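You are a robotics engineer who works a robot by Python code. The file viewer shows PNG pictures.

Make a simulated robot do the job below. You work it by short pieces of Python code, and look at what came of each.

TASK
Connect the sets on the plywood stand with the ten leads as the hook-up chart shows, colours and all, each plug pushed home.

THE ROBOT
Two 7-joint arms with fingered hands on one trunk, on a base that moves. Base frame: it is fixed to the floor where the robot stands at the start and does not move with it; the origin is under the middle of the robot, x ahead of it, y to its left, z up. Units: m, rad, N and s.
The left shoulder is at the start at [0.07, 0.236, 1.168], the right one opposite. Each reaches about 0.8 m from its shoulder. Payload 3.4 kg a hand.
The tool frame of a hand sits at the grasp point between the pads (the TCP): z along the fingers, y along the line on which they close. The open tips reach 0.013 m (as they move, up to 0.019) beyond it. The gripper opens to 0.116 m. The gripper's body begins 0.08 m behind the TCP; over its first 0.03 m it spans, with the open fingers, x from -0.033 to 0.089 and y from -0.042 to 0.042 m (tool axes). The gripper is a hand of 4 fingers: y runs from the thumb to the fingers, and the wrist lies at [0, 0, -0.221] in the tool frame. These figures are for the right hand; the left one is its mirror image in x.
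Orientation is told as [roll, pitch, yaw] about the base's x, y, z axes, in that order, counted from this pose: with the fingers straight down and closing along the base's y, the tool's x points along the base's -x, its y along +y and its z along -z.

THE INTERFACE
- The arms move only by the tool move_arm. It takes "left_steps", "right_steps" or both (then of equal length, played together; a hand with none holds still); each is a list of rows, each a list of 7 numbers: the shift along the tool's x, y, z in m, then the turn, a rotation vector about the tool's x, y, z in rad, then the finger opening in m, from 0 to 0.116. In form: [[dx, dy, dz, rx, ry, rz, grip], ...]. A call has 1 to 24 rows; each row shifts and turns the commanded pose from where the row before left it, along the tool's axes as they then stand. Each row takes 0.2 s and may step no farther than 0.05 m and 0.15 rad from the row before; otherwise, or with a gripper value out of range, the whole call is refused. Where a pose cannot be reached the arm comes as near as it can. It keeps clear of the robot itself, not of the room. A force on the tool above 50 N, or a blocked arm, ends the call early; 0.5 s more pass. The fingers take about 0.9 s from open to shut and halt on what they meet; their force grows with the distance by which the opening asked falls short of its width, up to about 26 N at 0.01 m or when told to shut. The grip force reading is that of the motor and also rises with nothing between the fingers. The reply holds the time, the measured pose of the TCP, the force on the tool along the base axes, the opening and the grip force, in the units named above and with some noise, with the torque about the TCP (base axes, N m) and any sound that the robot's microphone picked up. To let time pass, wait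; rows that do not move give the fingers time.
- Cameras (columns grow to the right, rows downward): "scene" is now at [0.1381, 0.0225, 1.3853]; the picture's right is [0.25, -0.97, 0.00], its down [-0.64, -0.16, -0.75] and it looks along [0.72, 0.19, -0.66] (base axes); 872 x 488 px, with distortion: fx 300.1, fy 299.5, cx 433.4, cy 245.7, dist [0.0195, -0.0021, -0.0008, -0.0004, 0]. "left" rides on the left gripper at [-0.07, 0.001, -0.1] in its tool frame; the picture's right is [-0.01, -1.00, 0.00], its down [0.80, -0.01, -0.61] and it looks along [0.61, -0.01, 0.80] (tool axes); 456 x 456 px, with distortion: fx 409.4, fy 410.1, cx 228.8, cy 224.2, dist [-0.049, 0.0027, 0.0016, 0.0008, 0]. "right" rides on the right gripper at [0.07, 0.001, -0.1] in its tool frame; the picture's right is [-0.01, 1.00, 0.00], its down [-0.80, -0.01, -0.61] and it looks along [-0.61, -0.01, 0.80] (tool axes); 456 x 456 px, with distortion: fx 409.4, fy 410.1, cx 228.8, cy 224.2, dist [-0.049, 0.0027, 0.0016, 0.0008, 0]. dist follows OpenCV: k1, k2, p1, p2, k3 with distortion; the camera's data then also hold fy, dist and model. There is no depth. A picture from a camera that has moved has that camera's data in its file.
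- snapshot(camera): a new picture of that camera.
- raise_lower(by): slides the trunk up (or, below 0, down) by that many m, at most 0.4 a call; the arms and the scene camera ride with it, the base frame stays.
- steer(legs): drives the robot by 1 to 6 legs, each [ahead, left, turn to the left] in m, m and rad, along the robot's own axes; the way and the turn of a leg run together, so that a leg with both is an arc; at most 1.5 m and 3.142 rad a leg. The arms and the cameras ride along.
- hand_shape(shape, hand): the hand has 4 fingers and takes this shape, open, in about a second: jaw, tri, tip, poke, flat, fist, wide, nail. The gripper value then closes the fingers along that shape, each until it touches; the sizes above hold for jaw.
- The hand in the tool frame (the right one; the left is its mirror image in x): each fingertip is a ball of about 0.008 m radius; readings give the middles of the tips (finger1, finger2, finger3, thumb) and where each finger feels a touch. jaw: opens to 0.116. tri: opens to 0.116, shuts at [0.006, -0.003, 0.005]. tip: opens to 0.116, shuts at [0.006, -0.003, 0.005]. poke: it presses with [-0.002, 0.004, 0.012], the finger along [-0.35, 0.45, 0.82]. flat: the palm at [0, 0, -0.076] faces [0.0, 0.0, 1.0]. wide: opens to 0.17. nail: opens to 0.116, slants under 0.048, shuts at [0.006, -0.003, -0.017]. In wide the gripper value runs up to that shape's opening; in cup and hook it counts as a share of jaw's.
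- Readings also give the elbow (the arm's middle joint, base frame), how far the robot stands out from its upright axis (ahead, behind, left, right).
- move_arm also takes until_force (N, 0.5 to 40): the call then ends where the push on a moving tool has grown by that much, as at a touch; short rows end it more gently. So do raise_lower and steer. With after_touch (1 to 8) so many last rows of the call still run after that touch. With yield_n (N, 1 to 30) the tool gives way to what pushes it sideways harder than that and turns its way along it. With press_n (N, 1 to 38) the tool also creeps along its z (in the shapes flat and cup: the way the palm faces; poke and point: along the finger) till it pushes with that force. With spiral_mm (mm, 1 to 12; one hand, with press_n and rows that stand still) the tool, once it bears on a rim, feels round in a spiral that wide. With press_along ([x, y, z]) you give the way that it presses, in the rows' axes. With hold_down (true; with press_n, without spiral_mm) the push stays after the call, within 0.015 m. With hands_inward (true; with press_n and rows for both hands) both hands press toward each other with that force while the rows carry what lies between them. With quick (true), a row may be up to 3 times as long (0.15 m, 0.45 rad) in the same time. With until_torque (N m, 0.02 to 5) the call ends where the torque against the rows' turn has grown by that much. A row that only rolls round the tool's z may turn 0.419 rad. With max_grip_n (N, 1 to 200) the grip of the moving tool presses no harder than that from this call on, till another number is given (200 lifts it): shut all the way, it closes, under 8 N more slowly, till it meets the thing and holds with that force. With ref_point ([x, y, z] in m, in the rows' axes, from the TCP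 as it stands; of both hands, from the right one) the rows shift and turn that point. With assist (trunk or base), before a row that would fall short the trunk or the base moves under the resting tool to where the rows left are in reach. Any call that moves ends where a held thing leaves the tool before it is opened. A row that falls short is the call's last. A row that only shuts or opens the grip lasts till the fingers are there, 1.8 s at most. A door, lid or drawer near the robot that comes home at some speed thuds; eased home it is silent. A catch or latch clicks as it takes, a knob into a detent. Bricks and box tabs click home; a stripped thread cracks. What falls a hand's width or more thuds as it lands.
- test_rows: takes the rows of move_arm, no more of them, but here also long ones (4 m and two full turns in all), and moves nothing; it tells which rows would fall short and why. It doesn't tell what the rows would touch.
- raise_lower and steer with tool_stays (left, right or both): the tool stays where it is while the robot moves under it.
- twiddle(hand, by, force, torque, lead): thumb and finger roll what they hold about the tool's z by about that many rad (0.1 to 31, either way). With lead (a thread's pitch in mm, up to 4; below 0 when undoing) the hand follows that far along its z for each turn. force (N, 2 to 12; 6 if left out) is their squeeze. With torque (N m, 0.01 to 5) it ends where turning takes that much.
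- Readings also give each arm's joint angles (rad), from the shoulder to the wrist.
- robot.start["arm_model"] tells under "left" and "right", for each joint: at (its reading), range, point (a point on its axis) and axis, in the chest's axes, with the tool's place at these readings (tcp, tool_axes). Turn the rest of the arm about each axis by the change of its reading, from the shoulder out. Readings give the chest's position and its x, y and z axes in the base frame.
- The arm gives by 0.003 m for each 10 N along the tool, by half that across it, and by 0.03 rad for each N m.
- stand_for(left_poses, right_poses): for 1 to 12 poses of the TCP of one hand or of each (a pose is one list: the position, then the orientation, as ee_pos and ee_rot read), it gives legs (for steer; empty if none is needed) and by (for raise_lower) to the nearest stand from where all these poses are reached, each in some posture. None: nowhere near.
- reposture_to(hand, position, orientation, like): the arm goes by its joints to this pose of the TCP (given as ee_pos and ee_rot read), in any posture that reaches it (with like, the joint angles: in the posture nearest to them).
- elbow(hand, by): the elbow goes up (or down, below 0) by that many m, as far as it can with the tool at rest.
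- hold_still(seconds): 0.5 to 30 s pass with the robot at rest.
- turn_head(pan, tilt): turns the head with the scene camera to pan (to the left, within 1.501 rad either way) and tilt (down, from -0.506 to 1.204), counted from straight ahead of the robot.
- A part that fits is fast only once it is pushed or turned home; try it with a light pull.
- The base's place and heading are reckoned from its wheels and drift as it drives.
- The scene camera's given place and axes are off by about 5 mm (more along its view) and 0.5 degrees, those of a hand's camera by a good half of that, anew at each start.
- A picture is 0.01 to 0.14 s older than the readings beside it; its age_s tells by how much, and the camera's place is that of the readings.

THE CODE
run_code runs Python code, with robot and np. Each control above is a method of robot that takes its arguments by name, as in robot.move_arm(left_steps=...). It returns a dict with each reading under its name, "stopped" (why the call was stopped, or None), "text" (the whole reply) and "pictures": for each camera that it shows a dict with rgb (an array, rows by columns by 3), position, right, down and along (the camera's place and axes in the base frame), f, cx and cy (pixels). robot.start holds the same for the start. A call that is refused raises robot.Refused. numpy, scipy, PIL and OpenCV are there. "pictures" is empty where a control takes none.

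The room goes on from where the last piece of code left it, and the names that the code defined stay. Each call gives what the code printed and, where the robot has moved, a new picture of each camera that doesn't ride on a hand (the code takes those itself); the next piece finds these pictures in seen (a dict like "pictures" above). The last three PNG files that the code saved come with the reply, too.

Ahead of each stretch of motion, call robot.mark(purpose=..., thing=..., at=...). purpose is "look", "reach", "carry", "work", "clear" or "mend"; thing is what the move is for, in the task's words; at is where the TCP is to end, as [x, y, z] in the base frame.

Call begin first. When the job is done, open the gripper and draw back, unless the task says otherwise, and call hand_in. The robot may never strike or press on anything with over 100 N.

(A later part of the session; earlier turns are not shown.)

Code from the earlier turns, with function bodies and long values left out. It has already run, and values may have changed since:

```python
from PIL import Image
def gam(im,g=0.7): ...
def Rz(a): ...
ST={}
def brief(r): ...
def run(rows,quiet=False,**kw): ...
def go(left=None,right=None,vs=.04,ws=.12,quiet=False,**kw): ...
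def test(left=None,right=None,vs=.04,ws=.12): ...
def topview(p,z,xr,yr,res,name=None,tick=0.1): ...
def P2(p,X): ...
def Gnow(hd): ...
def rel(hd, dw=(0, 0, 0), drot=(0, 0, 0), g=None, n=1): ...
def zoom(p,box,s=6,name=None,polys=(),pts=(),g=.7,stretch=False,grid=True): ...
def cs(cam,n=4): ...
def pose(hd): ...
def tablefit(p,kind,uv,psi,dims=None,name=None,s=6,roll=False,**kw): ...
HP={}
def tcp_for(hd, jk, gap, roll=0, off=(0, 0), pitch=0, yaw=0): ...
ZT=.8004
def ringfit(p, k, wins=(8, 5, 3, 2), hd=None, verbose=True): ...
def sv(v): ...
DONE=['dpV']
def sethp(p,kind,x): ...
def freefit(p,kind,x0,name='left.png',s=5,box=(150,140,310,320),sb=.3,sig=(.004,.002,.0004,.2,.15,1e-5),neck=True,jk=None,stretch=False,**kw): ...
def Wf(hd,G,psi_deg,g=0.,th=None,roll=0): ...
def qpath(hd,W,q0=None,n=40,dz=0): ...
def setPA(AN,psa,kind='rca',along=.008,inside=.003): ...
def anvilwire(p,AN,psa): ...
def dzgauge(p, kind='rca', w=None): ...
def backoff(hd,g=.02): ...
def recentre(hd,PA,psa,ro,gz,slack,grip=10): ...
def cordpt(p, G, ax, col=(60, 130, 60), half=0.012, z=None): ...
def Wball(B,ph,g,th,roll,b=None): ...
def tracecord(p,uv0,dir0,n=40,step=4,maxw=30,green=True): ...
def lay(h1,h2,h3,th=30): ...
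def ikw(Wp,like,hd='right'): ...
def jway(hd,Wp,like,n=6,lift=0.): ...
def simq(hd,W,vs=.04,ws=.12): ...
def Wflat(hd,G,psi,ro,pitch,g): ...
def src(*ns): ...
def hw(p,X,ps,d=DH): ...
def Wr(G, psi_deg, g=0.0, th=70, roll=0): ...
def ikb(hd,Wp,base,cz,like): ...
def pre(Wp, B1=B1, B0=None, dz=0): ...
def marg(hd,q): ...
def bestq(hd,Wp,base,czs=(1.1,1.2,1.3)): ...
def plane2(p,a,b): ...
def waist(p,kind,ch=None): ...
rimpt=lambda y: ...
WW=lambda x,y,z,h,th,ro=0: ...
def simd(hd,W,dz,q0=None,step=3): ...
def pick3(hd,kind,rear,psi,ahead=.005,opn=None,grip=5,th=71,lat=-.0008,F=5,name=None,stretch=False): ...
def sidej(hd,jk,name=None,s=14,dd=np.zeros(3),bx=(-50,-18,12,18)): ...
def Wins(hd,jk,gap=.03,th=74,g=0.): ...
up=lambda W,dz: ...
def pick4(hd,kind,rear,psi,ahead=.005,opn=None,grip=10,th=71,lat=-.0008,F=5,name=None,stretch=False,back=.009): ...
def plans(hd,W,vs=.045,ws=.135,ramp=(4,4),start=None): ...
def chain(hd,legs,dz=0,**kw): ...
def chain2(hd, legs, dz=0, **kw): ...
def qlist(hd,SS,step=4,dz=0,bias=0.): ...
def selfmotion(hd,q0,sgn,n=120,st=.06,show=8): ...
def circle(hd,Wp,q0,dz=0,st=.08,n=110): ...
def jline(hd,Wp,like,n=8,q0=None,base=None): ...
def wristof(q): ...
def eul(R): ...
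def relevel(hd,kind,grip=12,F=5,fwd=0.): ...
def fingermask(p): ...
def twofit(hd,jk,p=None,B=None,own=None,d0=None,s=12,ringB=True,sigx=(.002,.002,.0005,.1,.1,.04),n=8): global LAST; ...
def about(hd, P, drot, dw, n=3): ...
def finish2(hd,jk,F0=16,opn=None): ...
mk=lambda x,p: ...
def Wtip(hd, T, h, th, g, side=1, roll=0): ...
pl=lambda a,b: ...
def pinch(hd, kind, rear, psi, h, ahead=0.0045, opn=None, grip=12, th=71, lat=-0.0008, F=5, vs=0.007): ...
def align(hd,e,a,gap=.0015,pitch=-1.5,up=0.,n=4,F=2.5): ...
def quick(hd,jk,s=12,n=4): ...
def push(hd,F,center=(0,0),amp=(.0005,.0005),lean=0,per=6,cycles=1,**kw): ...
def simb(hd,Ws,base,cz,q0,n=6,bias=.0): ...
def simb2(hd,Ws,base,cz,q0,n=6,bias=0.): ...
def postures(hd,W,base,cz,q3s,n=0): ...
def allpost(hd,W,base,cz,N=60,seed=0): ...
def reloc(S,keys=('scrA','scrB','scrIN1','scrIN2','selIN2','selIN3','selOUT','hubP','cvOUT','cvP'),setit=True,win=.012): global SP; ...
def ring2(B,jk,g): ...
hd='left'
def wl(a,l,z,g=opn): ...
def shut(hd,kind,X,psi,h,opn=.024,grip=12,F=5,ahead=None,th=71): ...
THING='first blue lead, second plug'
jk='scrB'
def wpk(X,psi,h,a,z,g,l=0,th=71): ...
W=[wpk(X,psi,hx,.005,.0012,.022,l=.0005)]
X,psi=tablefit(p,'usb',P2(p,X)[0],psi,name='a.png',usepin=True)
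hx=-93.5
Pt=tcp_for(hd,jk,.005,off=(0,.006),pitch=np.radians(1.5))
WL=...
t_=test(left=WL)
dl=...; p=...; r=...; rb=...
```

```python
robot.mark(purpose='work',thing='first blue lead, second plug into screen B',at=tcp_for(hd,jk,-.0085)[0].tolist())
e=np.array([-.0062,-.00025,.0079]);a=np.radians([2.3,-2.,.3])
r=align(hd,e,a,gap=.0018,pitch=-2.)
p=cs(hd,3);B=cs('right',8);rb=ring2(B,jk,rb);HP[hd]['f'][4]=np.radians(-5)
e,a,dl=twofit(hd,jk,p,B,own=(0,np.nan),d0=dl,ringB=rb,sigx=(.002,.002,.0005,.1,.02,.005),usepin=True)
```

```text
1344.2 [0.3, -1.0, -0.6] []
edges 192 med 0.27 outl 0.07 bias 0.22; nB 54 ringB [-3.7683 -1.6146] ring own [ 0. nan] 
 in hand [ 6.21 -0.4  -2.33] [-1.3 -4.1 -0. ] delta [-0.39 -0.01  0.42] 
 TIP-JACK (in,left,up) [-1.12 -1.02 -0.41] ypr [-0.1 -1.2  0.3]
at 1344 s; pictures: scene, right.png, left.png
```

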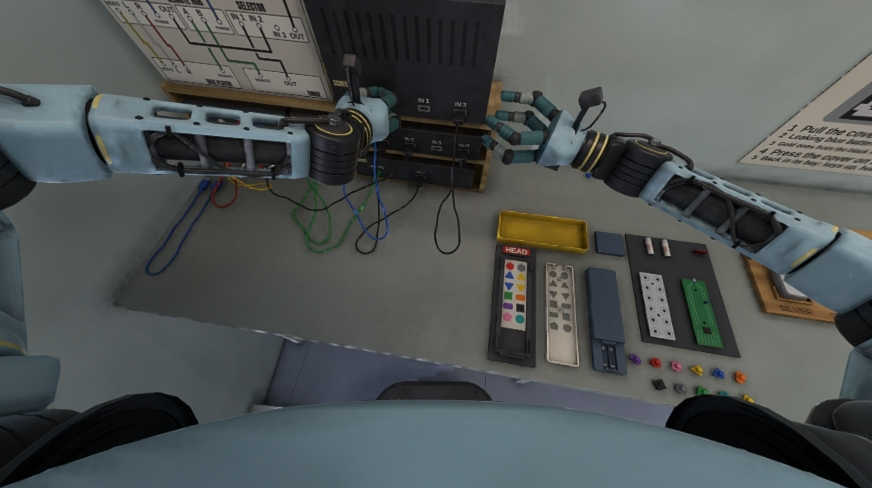

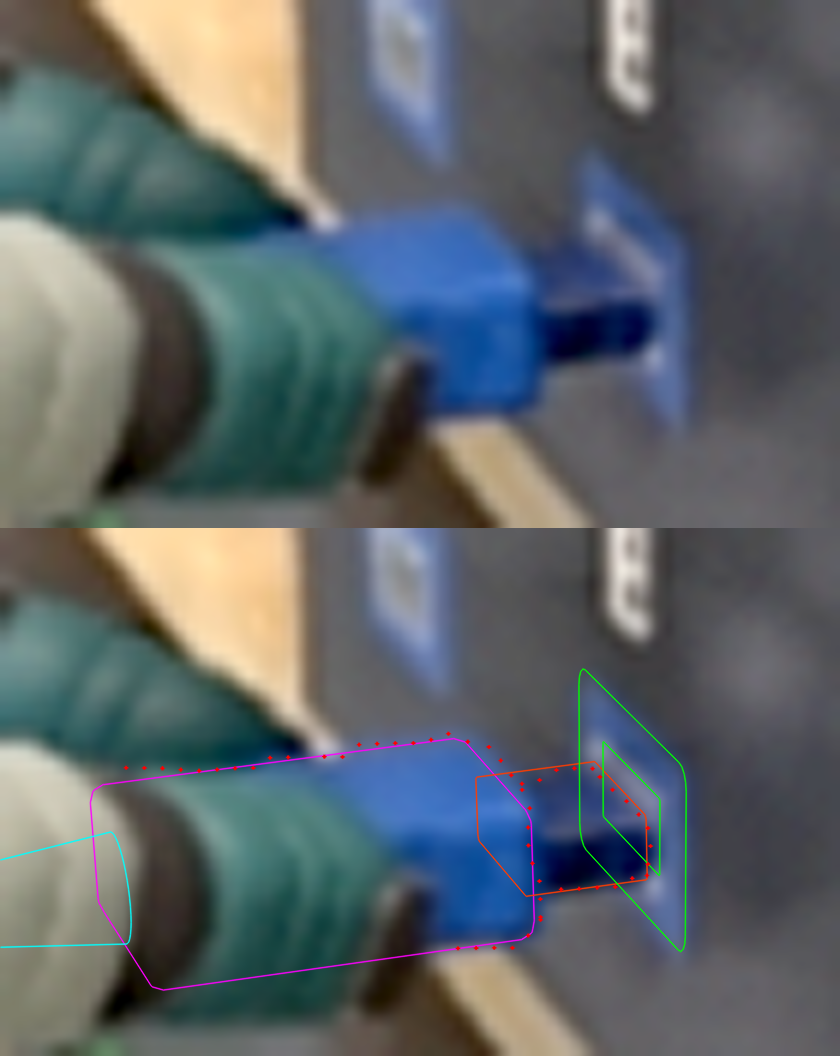

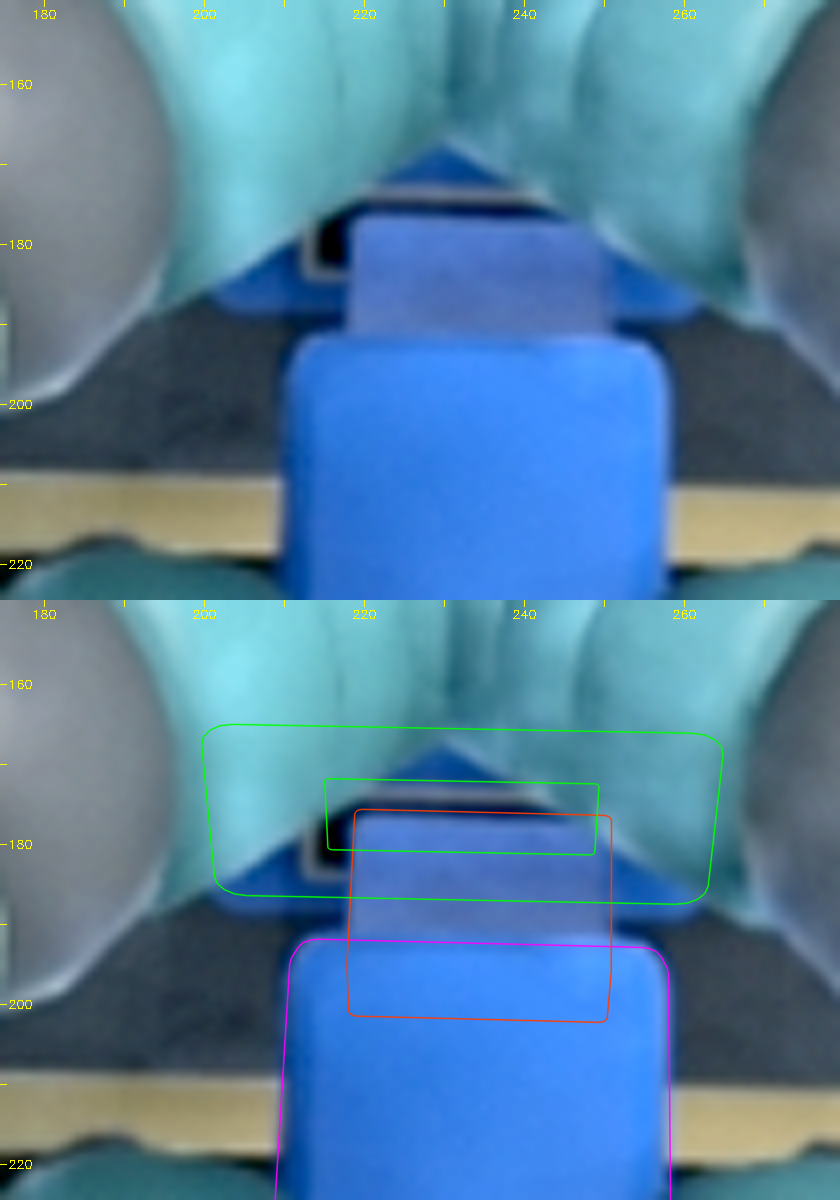

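```python
r=run({hd:rel(hd,sv([0,.0011,0]),n=1)+rel(hd,sv([.0008,0,0]),n=1)},until_force=2.5,quiet=True);print(r['t'],r[hd+'_wrist_force'])
r=push(hd,3.5,amp=(.0006,.0006),per=8)
p,B=quick(hd,jk)
```

```text
1344.9 [-0.8, -1.0, -0.3]
1347.3 F [-1.4 -0.2  0.3] dG [1.5 1.4 0.2] None [None, [0.0193, 0.0081, 0.0051], [0.0192, -0.0091, 0.0049], None] []
at 1347 s; pictures: scene, a.png
```

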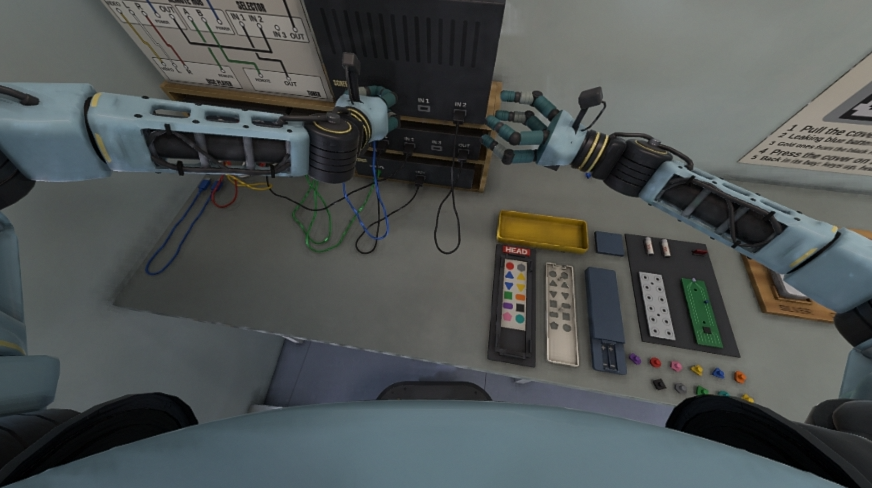

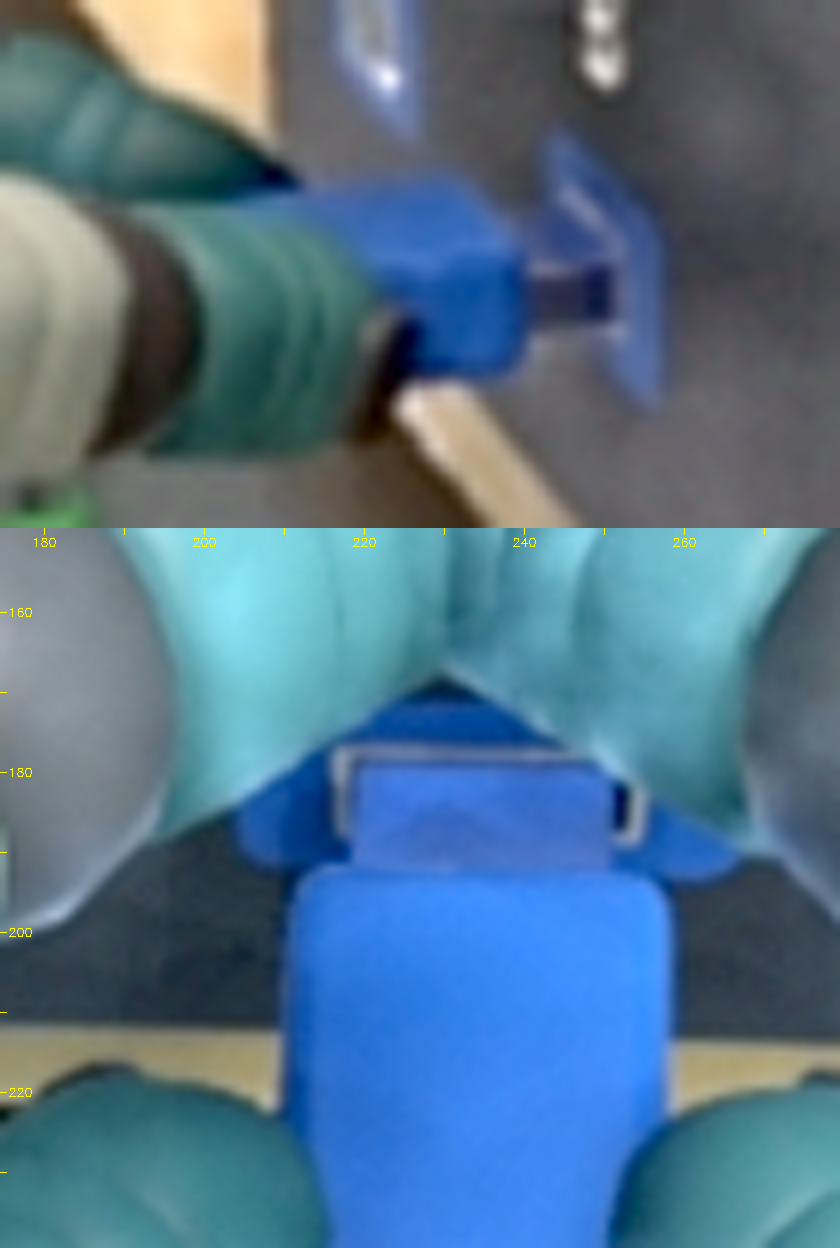

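```python
r=push(hd,8,center=(-.0003,-.0002),lean=3)
r=push(hd,11,lean=8,center=(0,-.0002))
if not r.get('heard'): r=push(hd,17,lean=3,max_grip_n=200)
p,B=quick(hd,jk)
```

```text
1349.0 F [-6.9  0.8 -0.1] dG [ 1.6  0.1 -1.3] None [None, [0.0189, 0.0068, 0.005], [0.0188, -0.0096, 0.0044], None] []
1350.7 F [-10.7  -0.4  -1.5] dG [ 2.5 -0.2 -0.2] None [None, [0.0188, 0.0075, 0.0045], [0.0189, -0.0092, 0.0054], None] []
1352.7 F [-12.8  -0.2  -1.4] dG [6.  0.2 1.9] snap [None, [0.0189, 0.008, 0.0052], [0.0191, -0.0086, 0.0047], None] []
at 1353 s; pictures: scene, a.png
```

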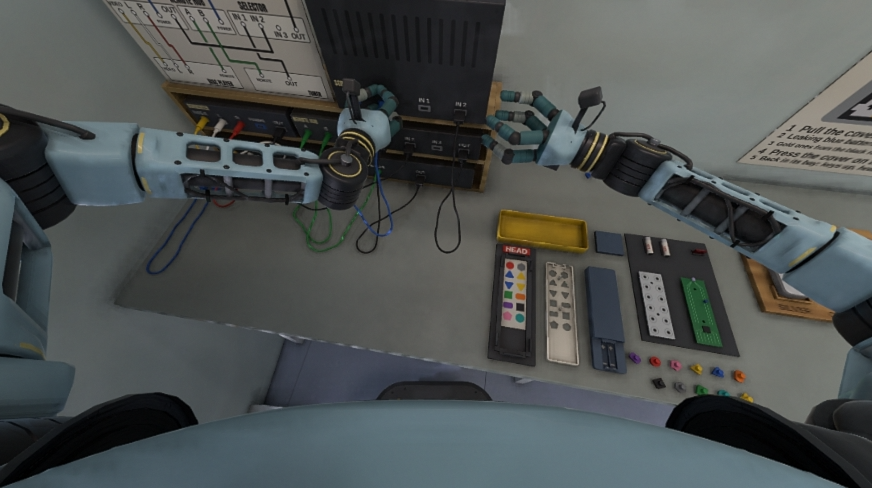

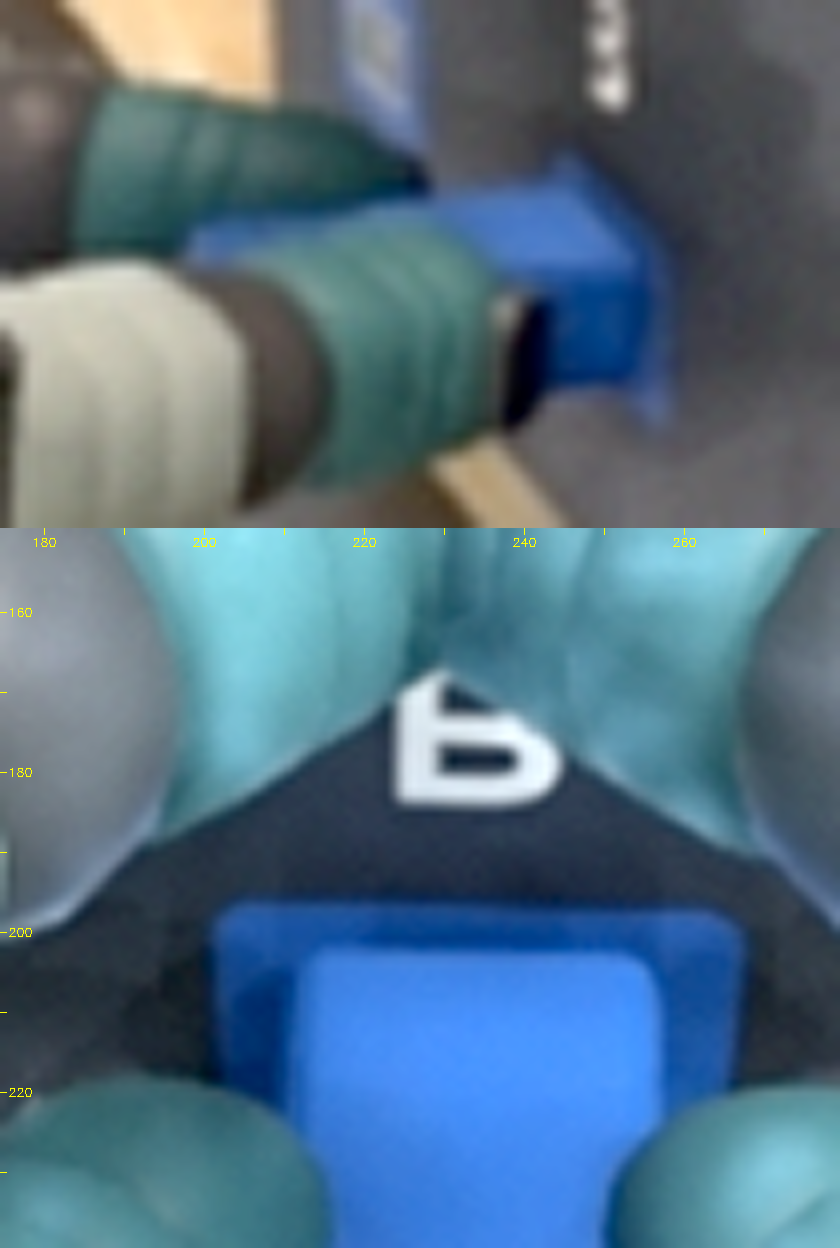

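```python
p=finish2(hd,jk,15.5);DONE.append(jk);HP.pop(hd);brief(ST)
S=cs('scene',6);topview(S,ZT,(.38,.85),(.25,.65),.0005,'a.png',tick=.05)
B=cs('right',6);zoom(B,(60,60,230,200),6,'right.png',stretch=True)
```

```text
pull (in,left,up) N [-2.3  0.4 -1. ] None
pull (in,left,up) N [ 3.3  0.3 -1.2] None
None 1356.2
t=1356.2 stopped=None
 l p=[0.8288, 0.0506, 1.0527] e=[-0.03, -1.45, 0.127] F=[0.1, 0.3, 0.2] gap=0.0247 gf=0.0 elb=[0.4419, 0.2453, 1.2158] q=[1.61, 0.67, -2.07, 1.92, -0.23, -1.12, -2.7]
 r p=[0.7975, -0.1717, 1.0808] e=[-3.126, 1.517, 1.378] F=[-0.8, -0.3, -0.8] gap=0.0493 gf=0.1 elb=[0.5454, -0.6048, 1.1299] q=[0.85, 1.08, -1.15, 1.78, 0.06, 0.5, 2.7]
  >> left_mean force: [1.08, -0.36, -0.59] | right_mean force: [0.33, 0.12, 0.15] | left joints allow a turn about the tool's z of: [0.698, -6.283]
at 1356 s; pictures: scene, left.png, a.png, right.png
```

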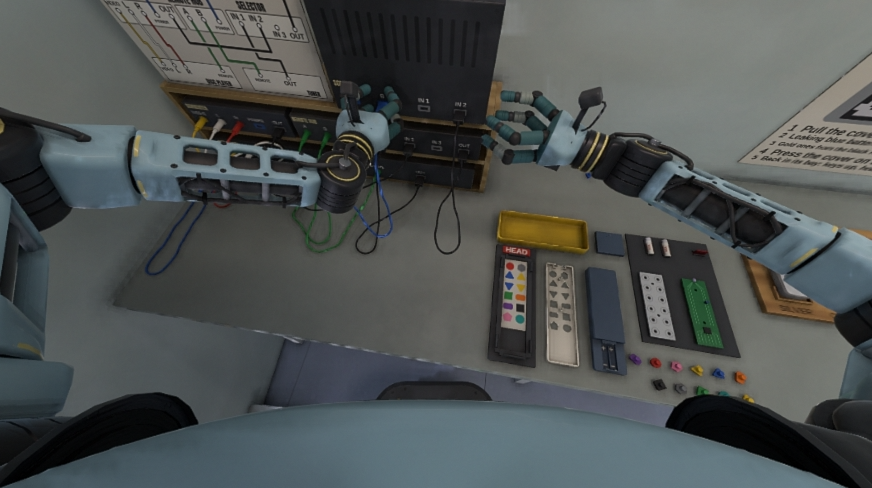

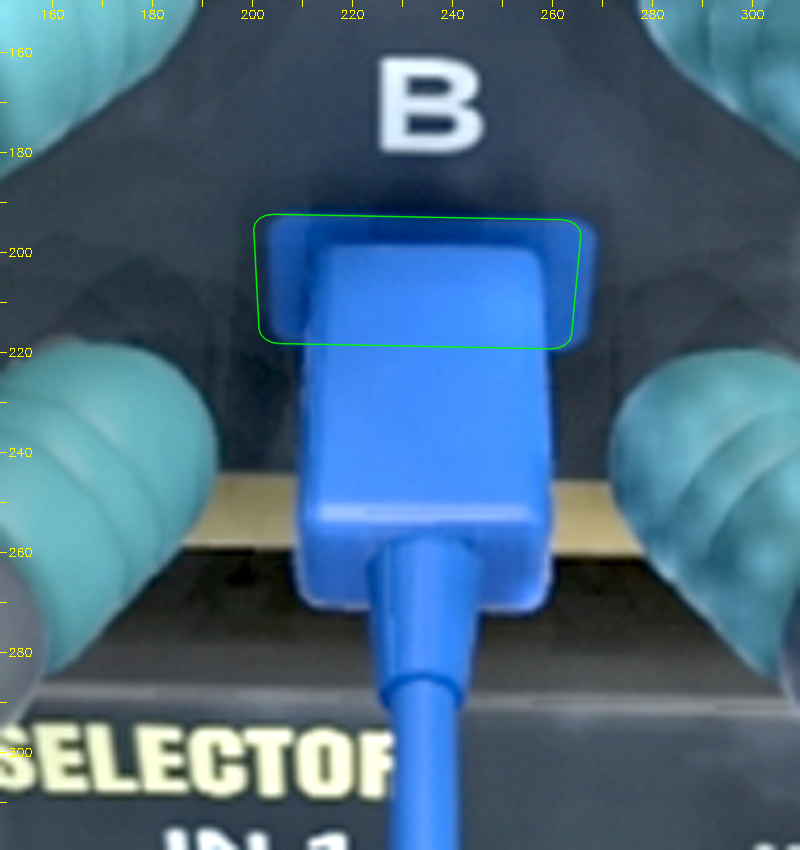

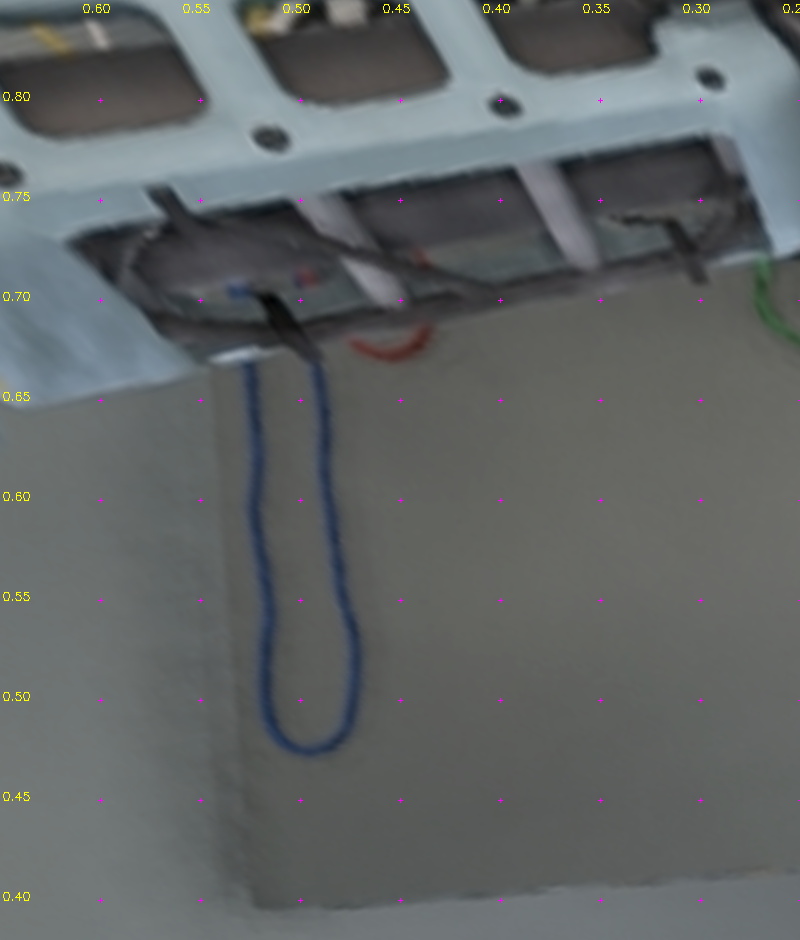

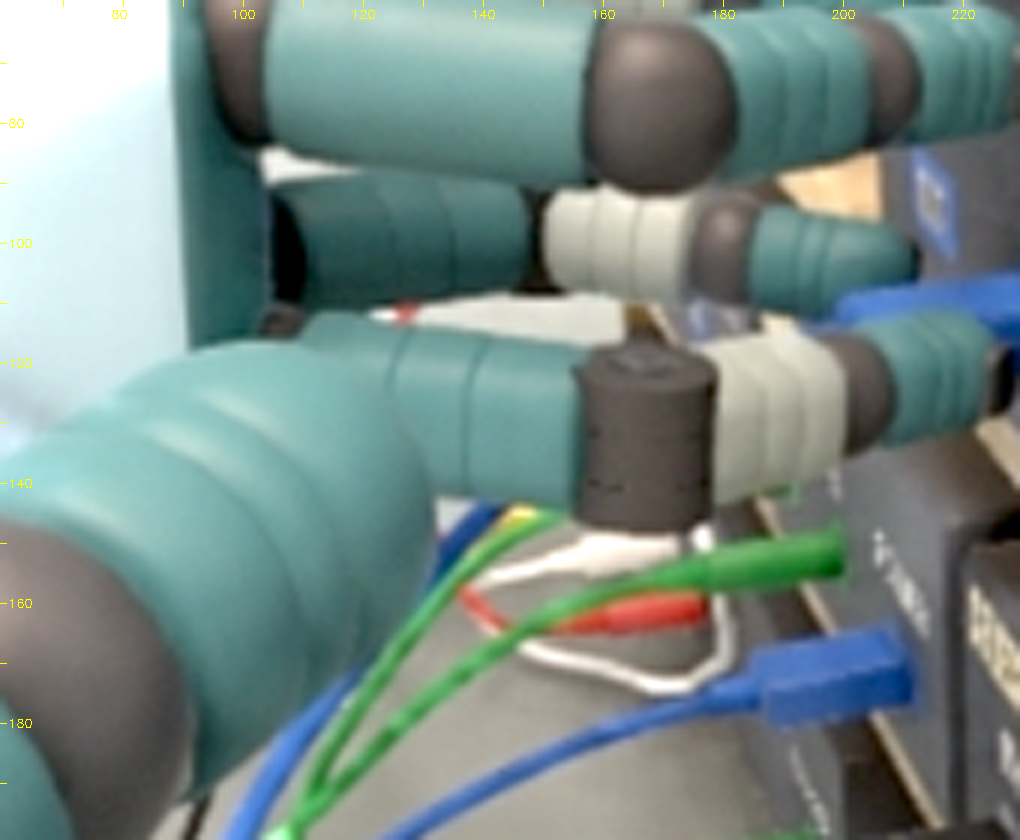

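```python
o,R=pose('left');o2,R2=pose('right');g=.022
H0=Wtip('left',[.495,.488,ZT+.045],35,47,g)
WL=[(o+sv([-.03,0,.008]),R,.025),Wf('left',[.735,.09,1.07],8,.025,80),Wf('left',[.62,.27,1.0],22,.024,66),Wf('left',[.52,.43,.90],32,g,52),H0]
D=[Wtip('left',[.50,.492,ZT+.009],35,45,g),Wtip('left',[.48,.42,ZT+.009],35,45,g),Wtip('left',[.46,.34,ZT+.009],37,45,g),Wtip('left',[.45,.28,ZT+.009],40,45,g)]
P=[Wf('left',[.48,.32,.86],38,g,58),Wf('left',[.59,.45,.84],32,g,72),Wf('left',[.60,.46,.809],30,g,71),Wf('left',[.63,.42,.90],20,0,80),Wf('left',[.73,.36,.96],6,0,78),Wins('left','cvP',.035,66),Wins('left','cvP',.022,84)]
base=np.array(ST['robot x, y, heading'])
for cz in (1.22,1.17):
    print(cz);simb('left',[(o,R,g)]+WL+D+P,base,cz,ST['left_joint angles'])
SIDE8=Wf('right',[.762,.185,1.0],60,.05,88)
WR=[(o2+[-.008,0,.003],R2,.05),Wf('right',[.77,-.16,1.085],74,.05,92),Wf('right',[.725,-.07,1.085],66,.05,90),Wf('right',[.72,.09,1.04],61,.05,89),SIDE8]
test(left=WL,right=WR);test(left=WL+D+P,right=WR+[WR[-1]]*(len(D+P)));qpath('right',WR)
```

```text
1.22
[0.8  0.05 1.04] [ 1.63  0.71 -2.07  2.02 -0.22 -1.18 -2.72] 0.000 elb [0.43 0.26 1.22]
[0.74 0.09 1.07] [ 1.76  1.01 -2.12  2.33 -0.15 -1.2  -2.83] 0.000 elb [0.36 0.3  1.24]
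[0.62 0.27 1.  ] [ 0.69  1.72 -1.2   2.41 -0.1  -0.84 -2.95] 0.000 elb [0.19 0.31 1.24]
[0.52 0.43 0.9 ] [ 0.62  1.86 -1.38  2.   -0.17 -0.4  -2.71] 0.000 elb [0.16 0.3  1.27]
[0.51 0.47 0.85] [ 0.56  1.72 -1.38  1.74 -0.09 -0.29 -2.75] 0.000 elb [0.19 0.31 1.24]
[0.51 0.48 0.81] [ 0.54  1.61 -1.38  1.61 -0.07 -0.26 -2.79] 0.000 elb [0.2  0.32 1.21]
[0.49 0.4  0.81] [ 0.52  1.69 -1.46  1.91 -0.23 -0.49 -2.63] 0.000 elb [0.19 0.31 1.23]
[0.47 0.32 0.81] [ 0.48  1.69 -1.52  2.17 -0.27 -0.79 -2.59] 0.000 elb [0.19 0.31 1.23]
[0.46 0.27 0.81] [ 0.46  1.6  -1.55  2.31 -0.27 -1.06 -2.59] 0.000 elb [0.2  0.32 1.2 ]
[0.48 0.32 0.86] [ 0.47  1.74 -1.55  2.3  -0.53 -1.03 -2.43] 0.000 elb [0.18 0.31 1.24]
[0.59 0.45 0.84] [ 0.55  1.44 -1.46  1.6  -0.9  -0.73 -2.11] 0.000 elb [0.23 0.32 1.17]
[0.6  0.46 0.81] [ 0.55  1.33 -1.47  1.42 -1.02 -0.67 -1.99] 0.000 elb [0.24 0.31 1.14]
[0.63 0.42 0.9 ] [ 0.6   1.49 -1.43  1.66 -1.21 -0.7  -1.94] 0.000 elb [0.22 0.32 1.18]
[0.73 0.36 0.96] [ 0.78  1.39 -1.3   1.64 -1.29 -0.31 -1.98] 0.000 elb [0.25 0.32 1.17]
[0.79 0.35 0.94] [ 1.34  1.15 -1.82  1.37 -0.54 -0.08 -2.57] 0.000 elb [0.33 0.31 1.18]
[0.81 0.36 0.94] [ 0.3   0.65 -0.15  1.24 -1.14  0.25 -2.92] 0.000 elb [0.3  0.23 1.02]
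1.17
[0.8  0.05 1.04] [ 1.74  0.75 -2.03  2.09 -0.08 -1.16 -2.8 ] 0.000 elb [0.42 0.26 1.2 ]
[0.74 0.09 1.07] [ 1.88  1.05 -2.06  2.38  0.04 -1.17 -2.93] 0.000 elb [0.35 0.3  1.21]
[0.62 0.27 1.  ] [ 0.48  1.87 -0.84  2.48  0.11 -0.81 -2.97] 0.035 elb [0.18 0.3  1.23]
[0.52 0.43 0.9 ] [ 0.46  2.02 -1.17  2.08 -0.03 -0.35 -2.74] 0.000 elb [0.16 0.29 1.26]
[0.51 0.47 0.85] [ 0.33  1.88 -1.13  1.85  0.05 -0.27 -2.8 ] 0.000 elb [0.18 0.31 1.23]
[0.51 0.48 0.81] [ 0.25  1.77 -1.06  1.74  0.1  -0.26 -2.88] 0.000 elb [0.19 0.31 1.2 ]
[0.49 0.4  0.81] [ 0.36  1.85 -1.24  2.04 -0.1  -0.47 -2.68] 0.000 elb [0.18 0.31 1.22]
[0.47 0.32 0.81] [ 0.35  1.86 -1.31  2.31 -0.16 -0.76 -2.62] 0.000 elb [0.18 0.31 1.22]
[0.46 0.27 0.81] [ 0.33  1.77 -1.34  2.47 -0.17 -1.04 -2.62] 0.000 elb [0.19 0.31 1.2 ]
[0.48 0.32 0.86] [ 0.37  1.92 -1.37  2.44 -0.43 -0.99 -2.44] 0.000 elb [0.17 0.3  1.23]
[0.59 0.45 0.84] [ 0.45  1.58 -1.28  1.76 -0.79 -0.69 -2.22] 0.000 elb [0.21 0.32 1.15]
[0.6  0.46 0.81] [ 0.45  1.47 -1.28  1.6  -0.91 -0.62 -2.13] 0.000 elb [0.22 0.32 1.13]
[0.63 0.42 0.9 ] [ 0.49  1.62 -1.24  1.8  -1.11 -0.64 -2.01] 0.000 elb [0.2  0.32 1.16]
[0.73 0.36 0.96] [ 0.67  1.47 -1.07  1.74 -0.99 -0.21 -2.26] 0.000 elb [0.23 0.32 1.14]
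[0.79 0.35 0.94] [ 1.69  1.18 -2.12  1.47 -0.   -0.08 -3.  ] 0.000 elb [0.32 0.31 1.17]
[0.81 0.36 0.94] [ 0.41  0.95 -0.49  1.39 -0.77  0.04 -2.93] 0.000 elb [0.29 0.28 1.03]
18 rows: left hand would fall short: row 8, 9, 10, 11, 12, 13, 14 (row 8: joint 3, 4, 7 at its end (1 is at the shoulder); short by 0.037 m and 0.052 rad; another posture of the arm reaches the last pose; with assist the robot looks for a place from which the rows are in reach)
left fingertips at the last pose, as now bent (base frame): [[0.511, 0.504, 0.873], [0.489, 0.49, 0.845], [0.513, 0.456, 0.845], [0.534, 0.472, 0.873]]
right fingertips at the last pose, as now bent (base frame): [[0.791, 0.17, 1.037], [0.79, 0.169, 0.999], [0.733, 0.202, 0.999], [0.734, 0.204, 1.037]]
45 rows: left hand would fall short: row 4, 5, 6, 7, 8, 9, 10, 11 (row 4: joint 3, 4, 7 at its end (1 is at the shoulder); short by 0.016 m and 0.017 rad; another posture of the arm reaches the last pose; with assist the robot looks for a place from which the rows are in reach)
left fingertips at the last pose, as now bent (base frame): [[0.805, 0.378, 0.977], [0.801, 0.378, 0.939], [0.805, 0.337, 0.939], [0.809, 0.338, 0.977]]
right fingertips at the last pose, as now bent (base frame): [[0.791, 0.17, 1.037], [0.79, 0.169, 0.999], [0.733, 0.202, 0.999], [0.734, 0.204, 1.037]]
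[ 0.8  -0.17  1.08] [ 0.86  1.07 -1.16  1.76  0.05  0.51  2.71] 0.0001 [ 0.55 -0.6   1.13]
[ 0.72 -0.08  1.1 ] [ 0.65  0.89 -1.    2.18  0.09 -0.21  2.49] 0.0001 [ 0.54 -0.57  1.08]
[0.72 0.07 1.07] [ 0.62  0.27 -1.07  1.8  -0.18 -0.44  2.41] 0.0000 [ 0.55 -0.42  1.01]
[0.76 0.18 1.02] [ 0.68 -0.24 -0.95  1.05 -0.44 -0.17  2.43] 0.0001 [ 0.52 -0.29  1.03]
at 1356 s; pictures: scene
```

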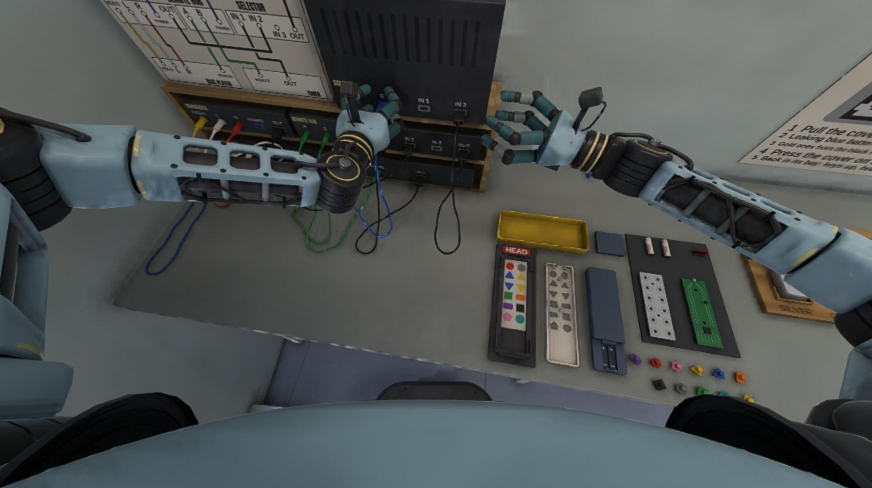

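```python
H0=Wtip('left',[.495,.488,ZT+.045],27,52,g)
WL=[(o+sv([-.03,0,.008]),R,.025),Wf('left',[.745,.10,1.055],6,.025,83),Wf('left',[.665,.28,.955],10,.024,78),Wf('left',[.555,.43,.88],21,g,62),H0]
D=[Wtip('left',[.50,.492,ZT+.009],27,50,g),Wtip('left',[.48,.42,ZT+.009],27,50,g),Wtip('left',[.465,.34,ZT+.009],28,50,g),Wtip('left',[.455,.29,ZT+.009],30,50,g)]
P=[Wf('left',[.50,.34,.85],32,g,64),Wf('left',[.59,.45,.84],32,g,72),Wf('left',[.60,.46,.809],30,g,71),Wf('left',[.63,.42,.90],20,0,80),Wf('left',[.73,.36,.96],6,0,78),Wins('left','cvP',.035,66),Wins('left','cvP',.022,84)]
test(left=WL,right=WR);test(left=WL+D+P,right=WR+[WR[-1]]*(len(D+P)));qpath('left',WL+D+P)
```

```text
18 rows: every row is in reach
left fingertips at the last pose, as now bent (base frame): [[0.511, 0.5, 0.875], [0.489, 0.49, 0.845], [0.509, 0.453, 0.845], [0.529, 0.465, 0.875]]
right fingertips at the last pose, as now bent (base frame): [[0.791, 0.17, 1.037], [0.79, 0.169, 0.999], [0.733, 0.202, 0.999], [0.734, 0.204, 1.037]]
43 rows: every row is in reach
left fingertips at the last pose, as now bent (base frame): [[0.805, 0.378, 0.977], [0.801, 0.379, 0.94], [0.805, 0.337, 0.94], [0.809, 0.338, 0.977]]
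right fingertips at the last pose, as now bent (base frame): [[0.791, 0.171, 1.037], [0.79, 0.169, 0.999], [0.733, 0.202, 0.999], [0.734, 0.204, 1.037]]
[0.83 0.05 1.05] [ 1.61  0.66 -2.06  1.9  -0.23 -1.11 -2.69] 0.0001 [0.45 0.24 1.22]
[0.73 0.12 1.07] [ 1.73  1.11 -2.19  2.3  -0.35 -1.08 -2.76] 0.0000 [0.34 0.31 1.23]
[0.68 0.24 1.  ] [ 1.66  1.47 -2.32  2.16 -0.73 -0.75 -2.54] 0.0001 [0.24 0.32 1.21]
[0.61 0.36 0.94] [ 1.63  1.71 -2.34  1.95 -0.92 -0.44 -2.35] 0.0000 [0.17 0.31 1.2 ]
[0.52 0.47 0.87] [ 1.52  1.81 -2.25  1.71 -0.82 -0.15 -2.35] 0.0001 [0.15 0.3  1.21]
[0.49 0.38 0.83] [ 1.44  1.79 -2.37  1.94 -0.58 -0.43 -2.57] 0.0002 [0.15 0.3  1.21]
[0.48 0.3  0.85] [ 1.41  1.76 -2.51  2.22 -0.7  -0.88 -2.51] 0.0000 [0.15 0.3  1.2 ]
[0.58 0.44 0.86] [ 1.5   1.45 -2.51  1.7  -0.84 -0.82 -2.06] 0.0001 [0.24 0.32 1.19]
[0.62 0.43 0.91] [ 1.57  1.42 -2.52  1.63 -1.13 -0.8  -1.87] 0.0001 [0.25 0.32 1.2 ]
[0.74 0.36 0.98] [ 1.75  1.31 -2.41  1.62 -1.24 -0.46 -1.83] 0.0001 [0.28 0.32 1.22]
[0.8  0.36 0.96] [ 1.51  1.01 -2.29  1.28 -1.3  -0.58 -1.6 ] 0.0000 [0.36 0.3  1.19]
[0.81 0.36 0.96] [ 1.47  0.99 -2.28  1.24 -1.31 -0.66 -1.58] 0.0000 [0.36 0.29 1.19]
at 1356 s; pictures: scene
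```

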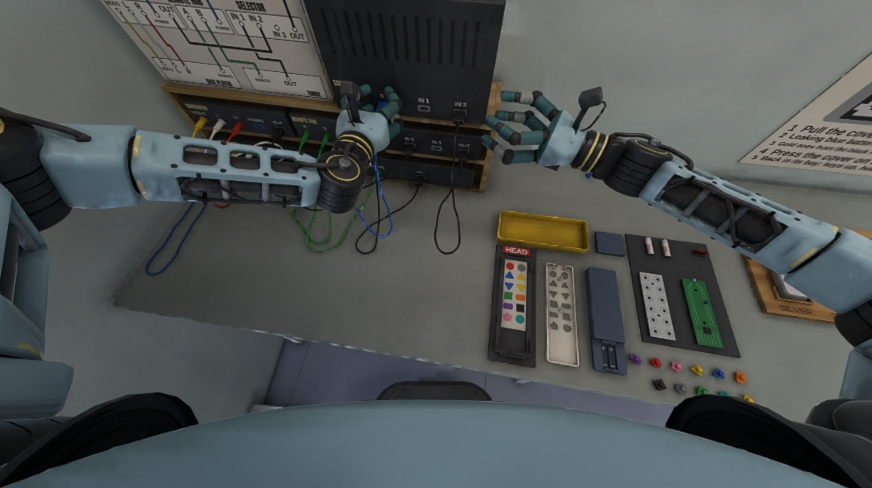

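```python
THING='second blue lead';jk='cvP'
robot.mark(purpose='reach',thing='second blue lead, its loop',at=D[0][0].tolist())
r=go(left=WL,right=WR)
p=cs('left',4);Image.fromarray(gam(p['rgb'].astype(float),.7)).resize((912,912)).save('left.png')
B=cs('right',4);Image.fromarray(gam(B['rgb'].astype(float),.7)).resize((912,912)).save('right.png')
topview(p,ZT+.002,(.42,.78),(.38,.60),.0004,'a.png',tick=.02)
```

```text
t=1360.5 stopped=None
 l p=[0.5042, 0.475, 0.8595] e=[-0.002, -0.91, 0.476] F=[-0.4, -0.3, 0.3] gap=0.0230 gf=0.1 elb=[0.1545, 0.3017, 1.2141] q=[1.31, 1.78, -2.1, 1.71, -0.81, -0.18, -2.29]
 r p=[0.7608, 0.1835, 1.0163] e=[-0.028, 1.536, -2.125] F=[0.2, -0.5, -0.6] gap=0.0493 gf=0.0 elb=[0.5182, -0.2851, 1.0248] q=[0.66, -0.24, -0.92, 1.06, -0.41, -0.17, 2.37]
  >> left joints allow a turn about the tool's z of: [0.873, -6.283] | right joints allow a turn about the tool's z of: [0.0, -6.283]
at 1360 s; pictures: scene, left.png, right.png, a.png
```

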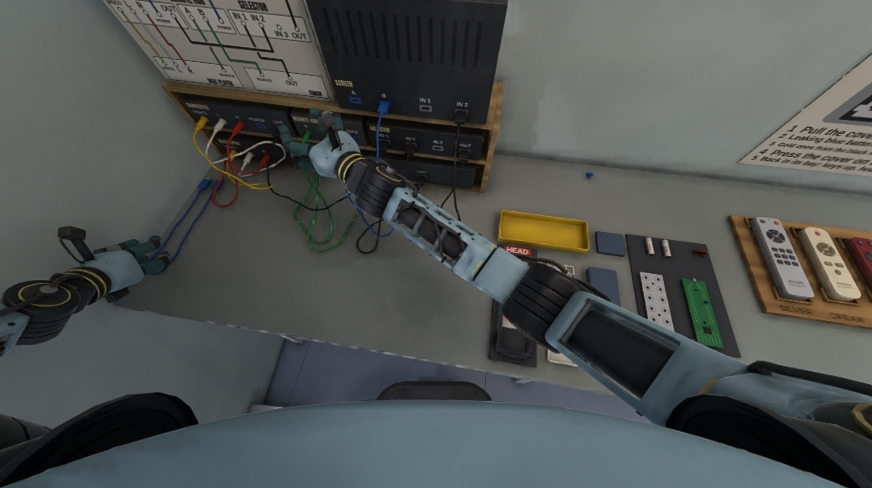

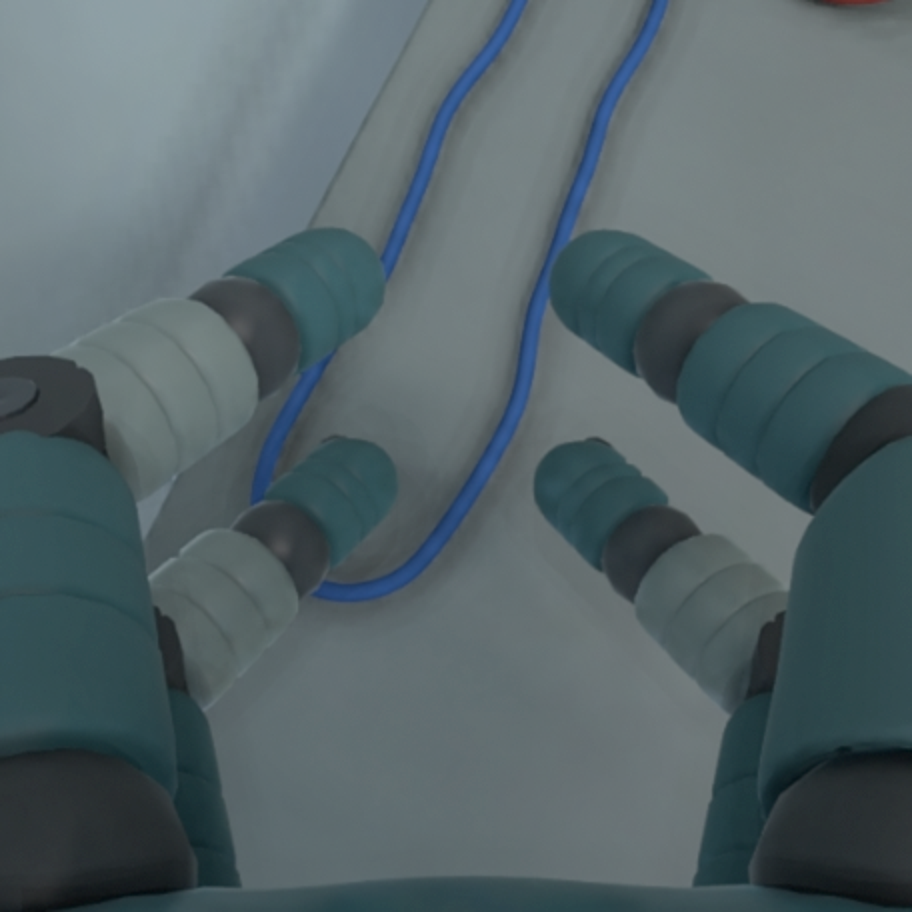

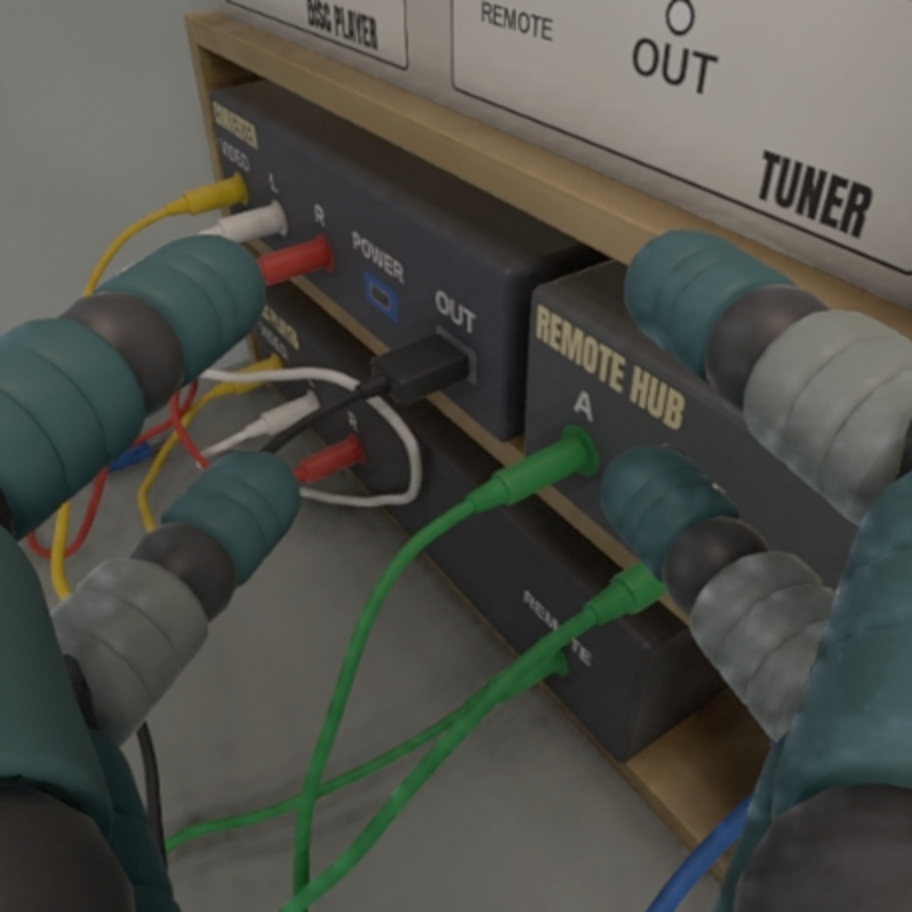

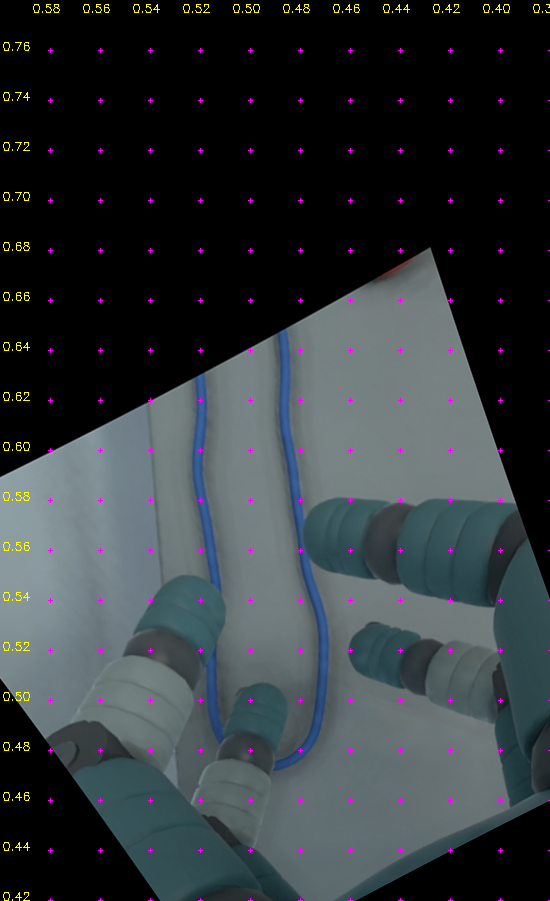

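```python
z=ZT+.0113
D0=Wtip('left',[.503,.492,z],27,50,g)
r=go(left=[D0],vs=.014,until_force=5,quiet=True);print(r[hd+'_wrist_force'],r.get('left_touch'),Gnow(hd))
D=[Wtip('left',[.485,.42,z],27,50,g),Wtip('left',[.47,.35,z],28,50,g),Wtip('left',[.46,.295,z],30,50,g)]
if not r['stopped']:
    robot.mark(purpose='work',thing='second blue lead, draw it out from the wall by its loop',at=D[-1][0].tolist())
    rows,_=plans(hd,D,vs=.018,ws=.05,ramp=(3,3));r=run({hd:rows})
    p=cs('left',4);Image.fromarray(gam(p['rgb'].astype(float),.7)).resize((912,912)).save('left.png')
    S=cs('scene',5);topview(S,ZT,(.38,.85),(.2,.62),.0005,'a.png',tick=.05)
```

```text
[-0.4, 0.0, -0.8] None [0.5115 0.4761 0.8145]
t=1367.4 stopped=None
 l p=[0.4768, 0.2837, 0.8299] e=[-0.002, -0.869, 0.524] F=[-0.5, -0.1, -0.5] gap=0.0230 gf=0.1 elb=[0.1712, 0.3062, 1.2122] q=[1.05, 1.7, -2.18, 2.26, -0.56, -0.86, -2.57]
 r p=[0.7611, 0.1837, 1.0159] e=[-0.028, 1.534, -2.125] F=[0.6, -0.1, -0.4] gap=0.0493 gf=0.1 elb=[0.5179, -0.2852, 1.0262] q=[0.66, -0.24, -0.92, 1.06, -0.41, -0.17, 2.37]
  >> left joints allow a turn about the tool's z of: [0.349, -5.585]
at 1367 s; pictures: scene, left.png, a.png
```

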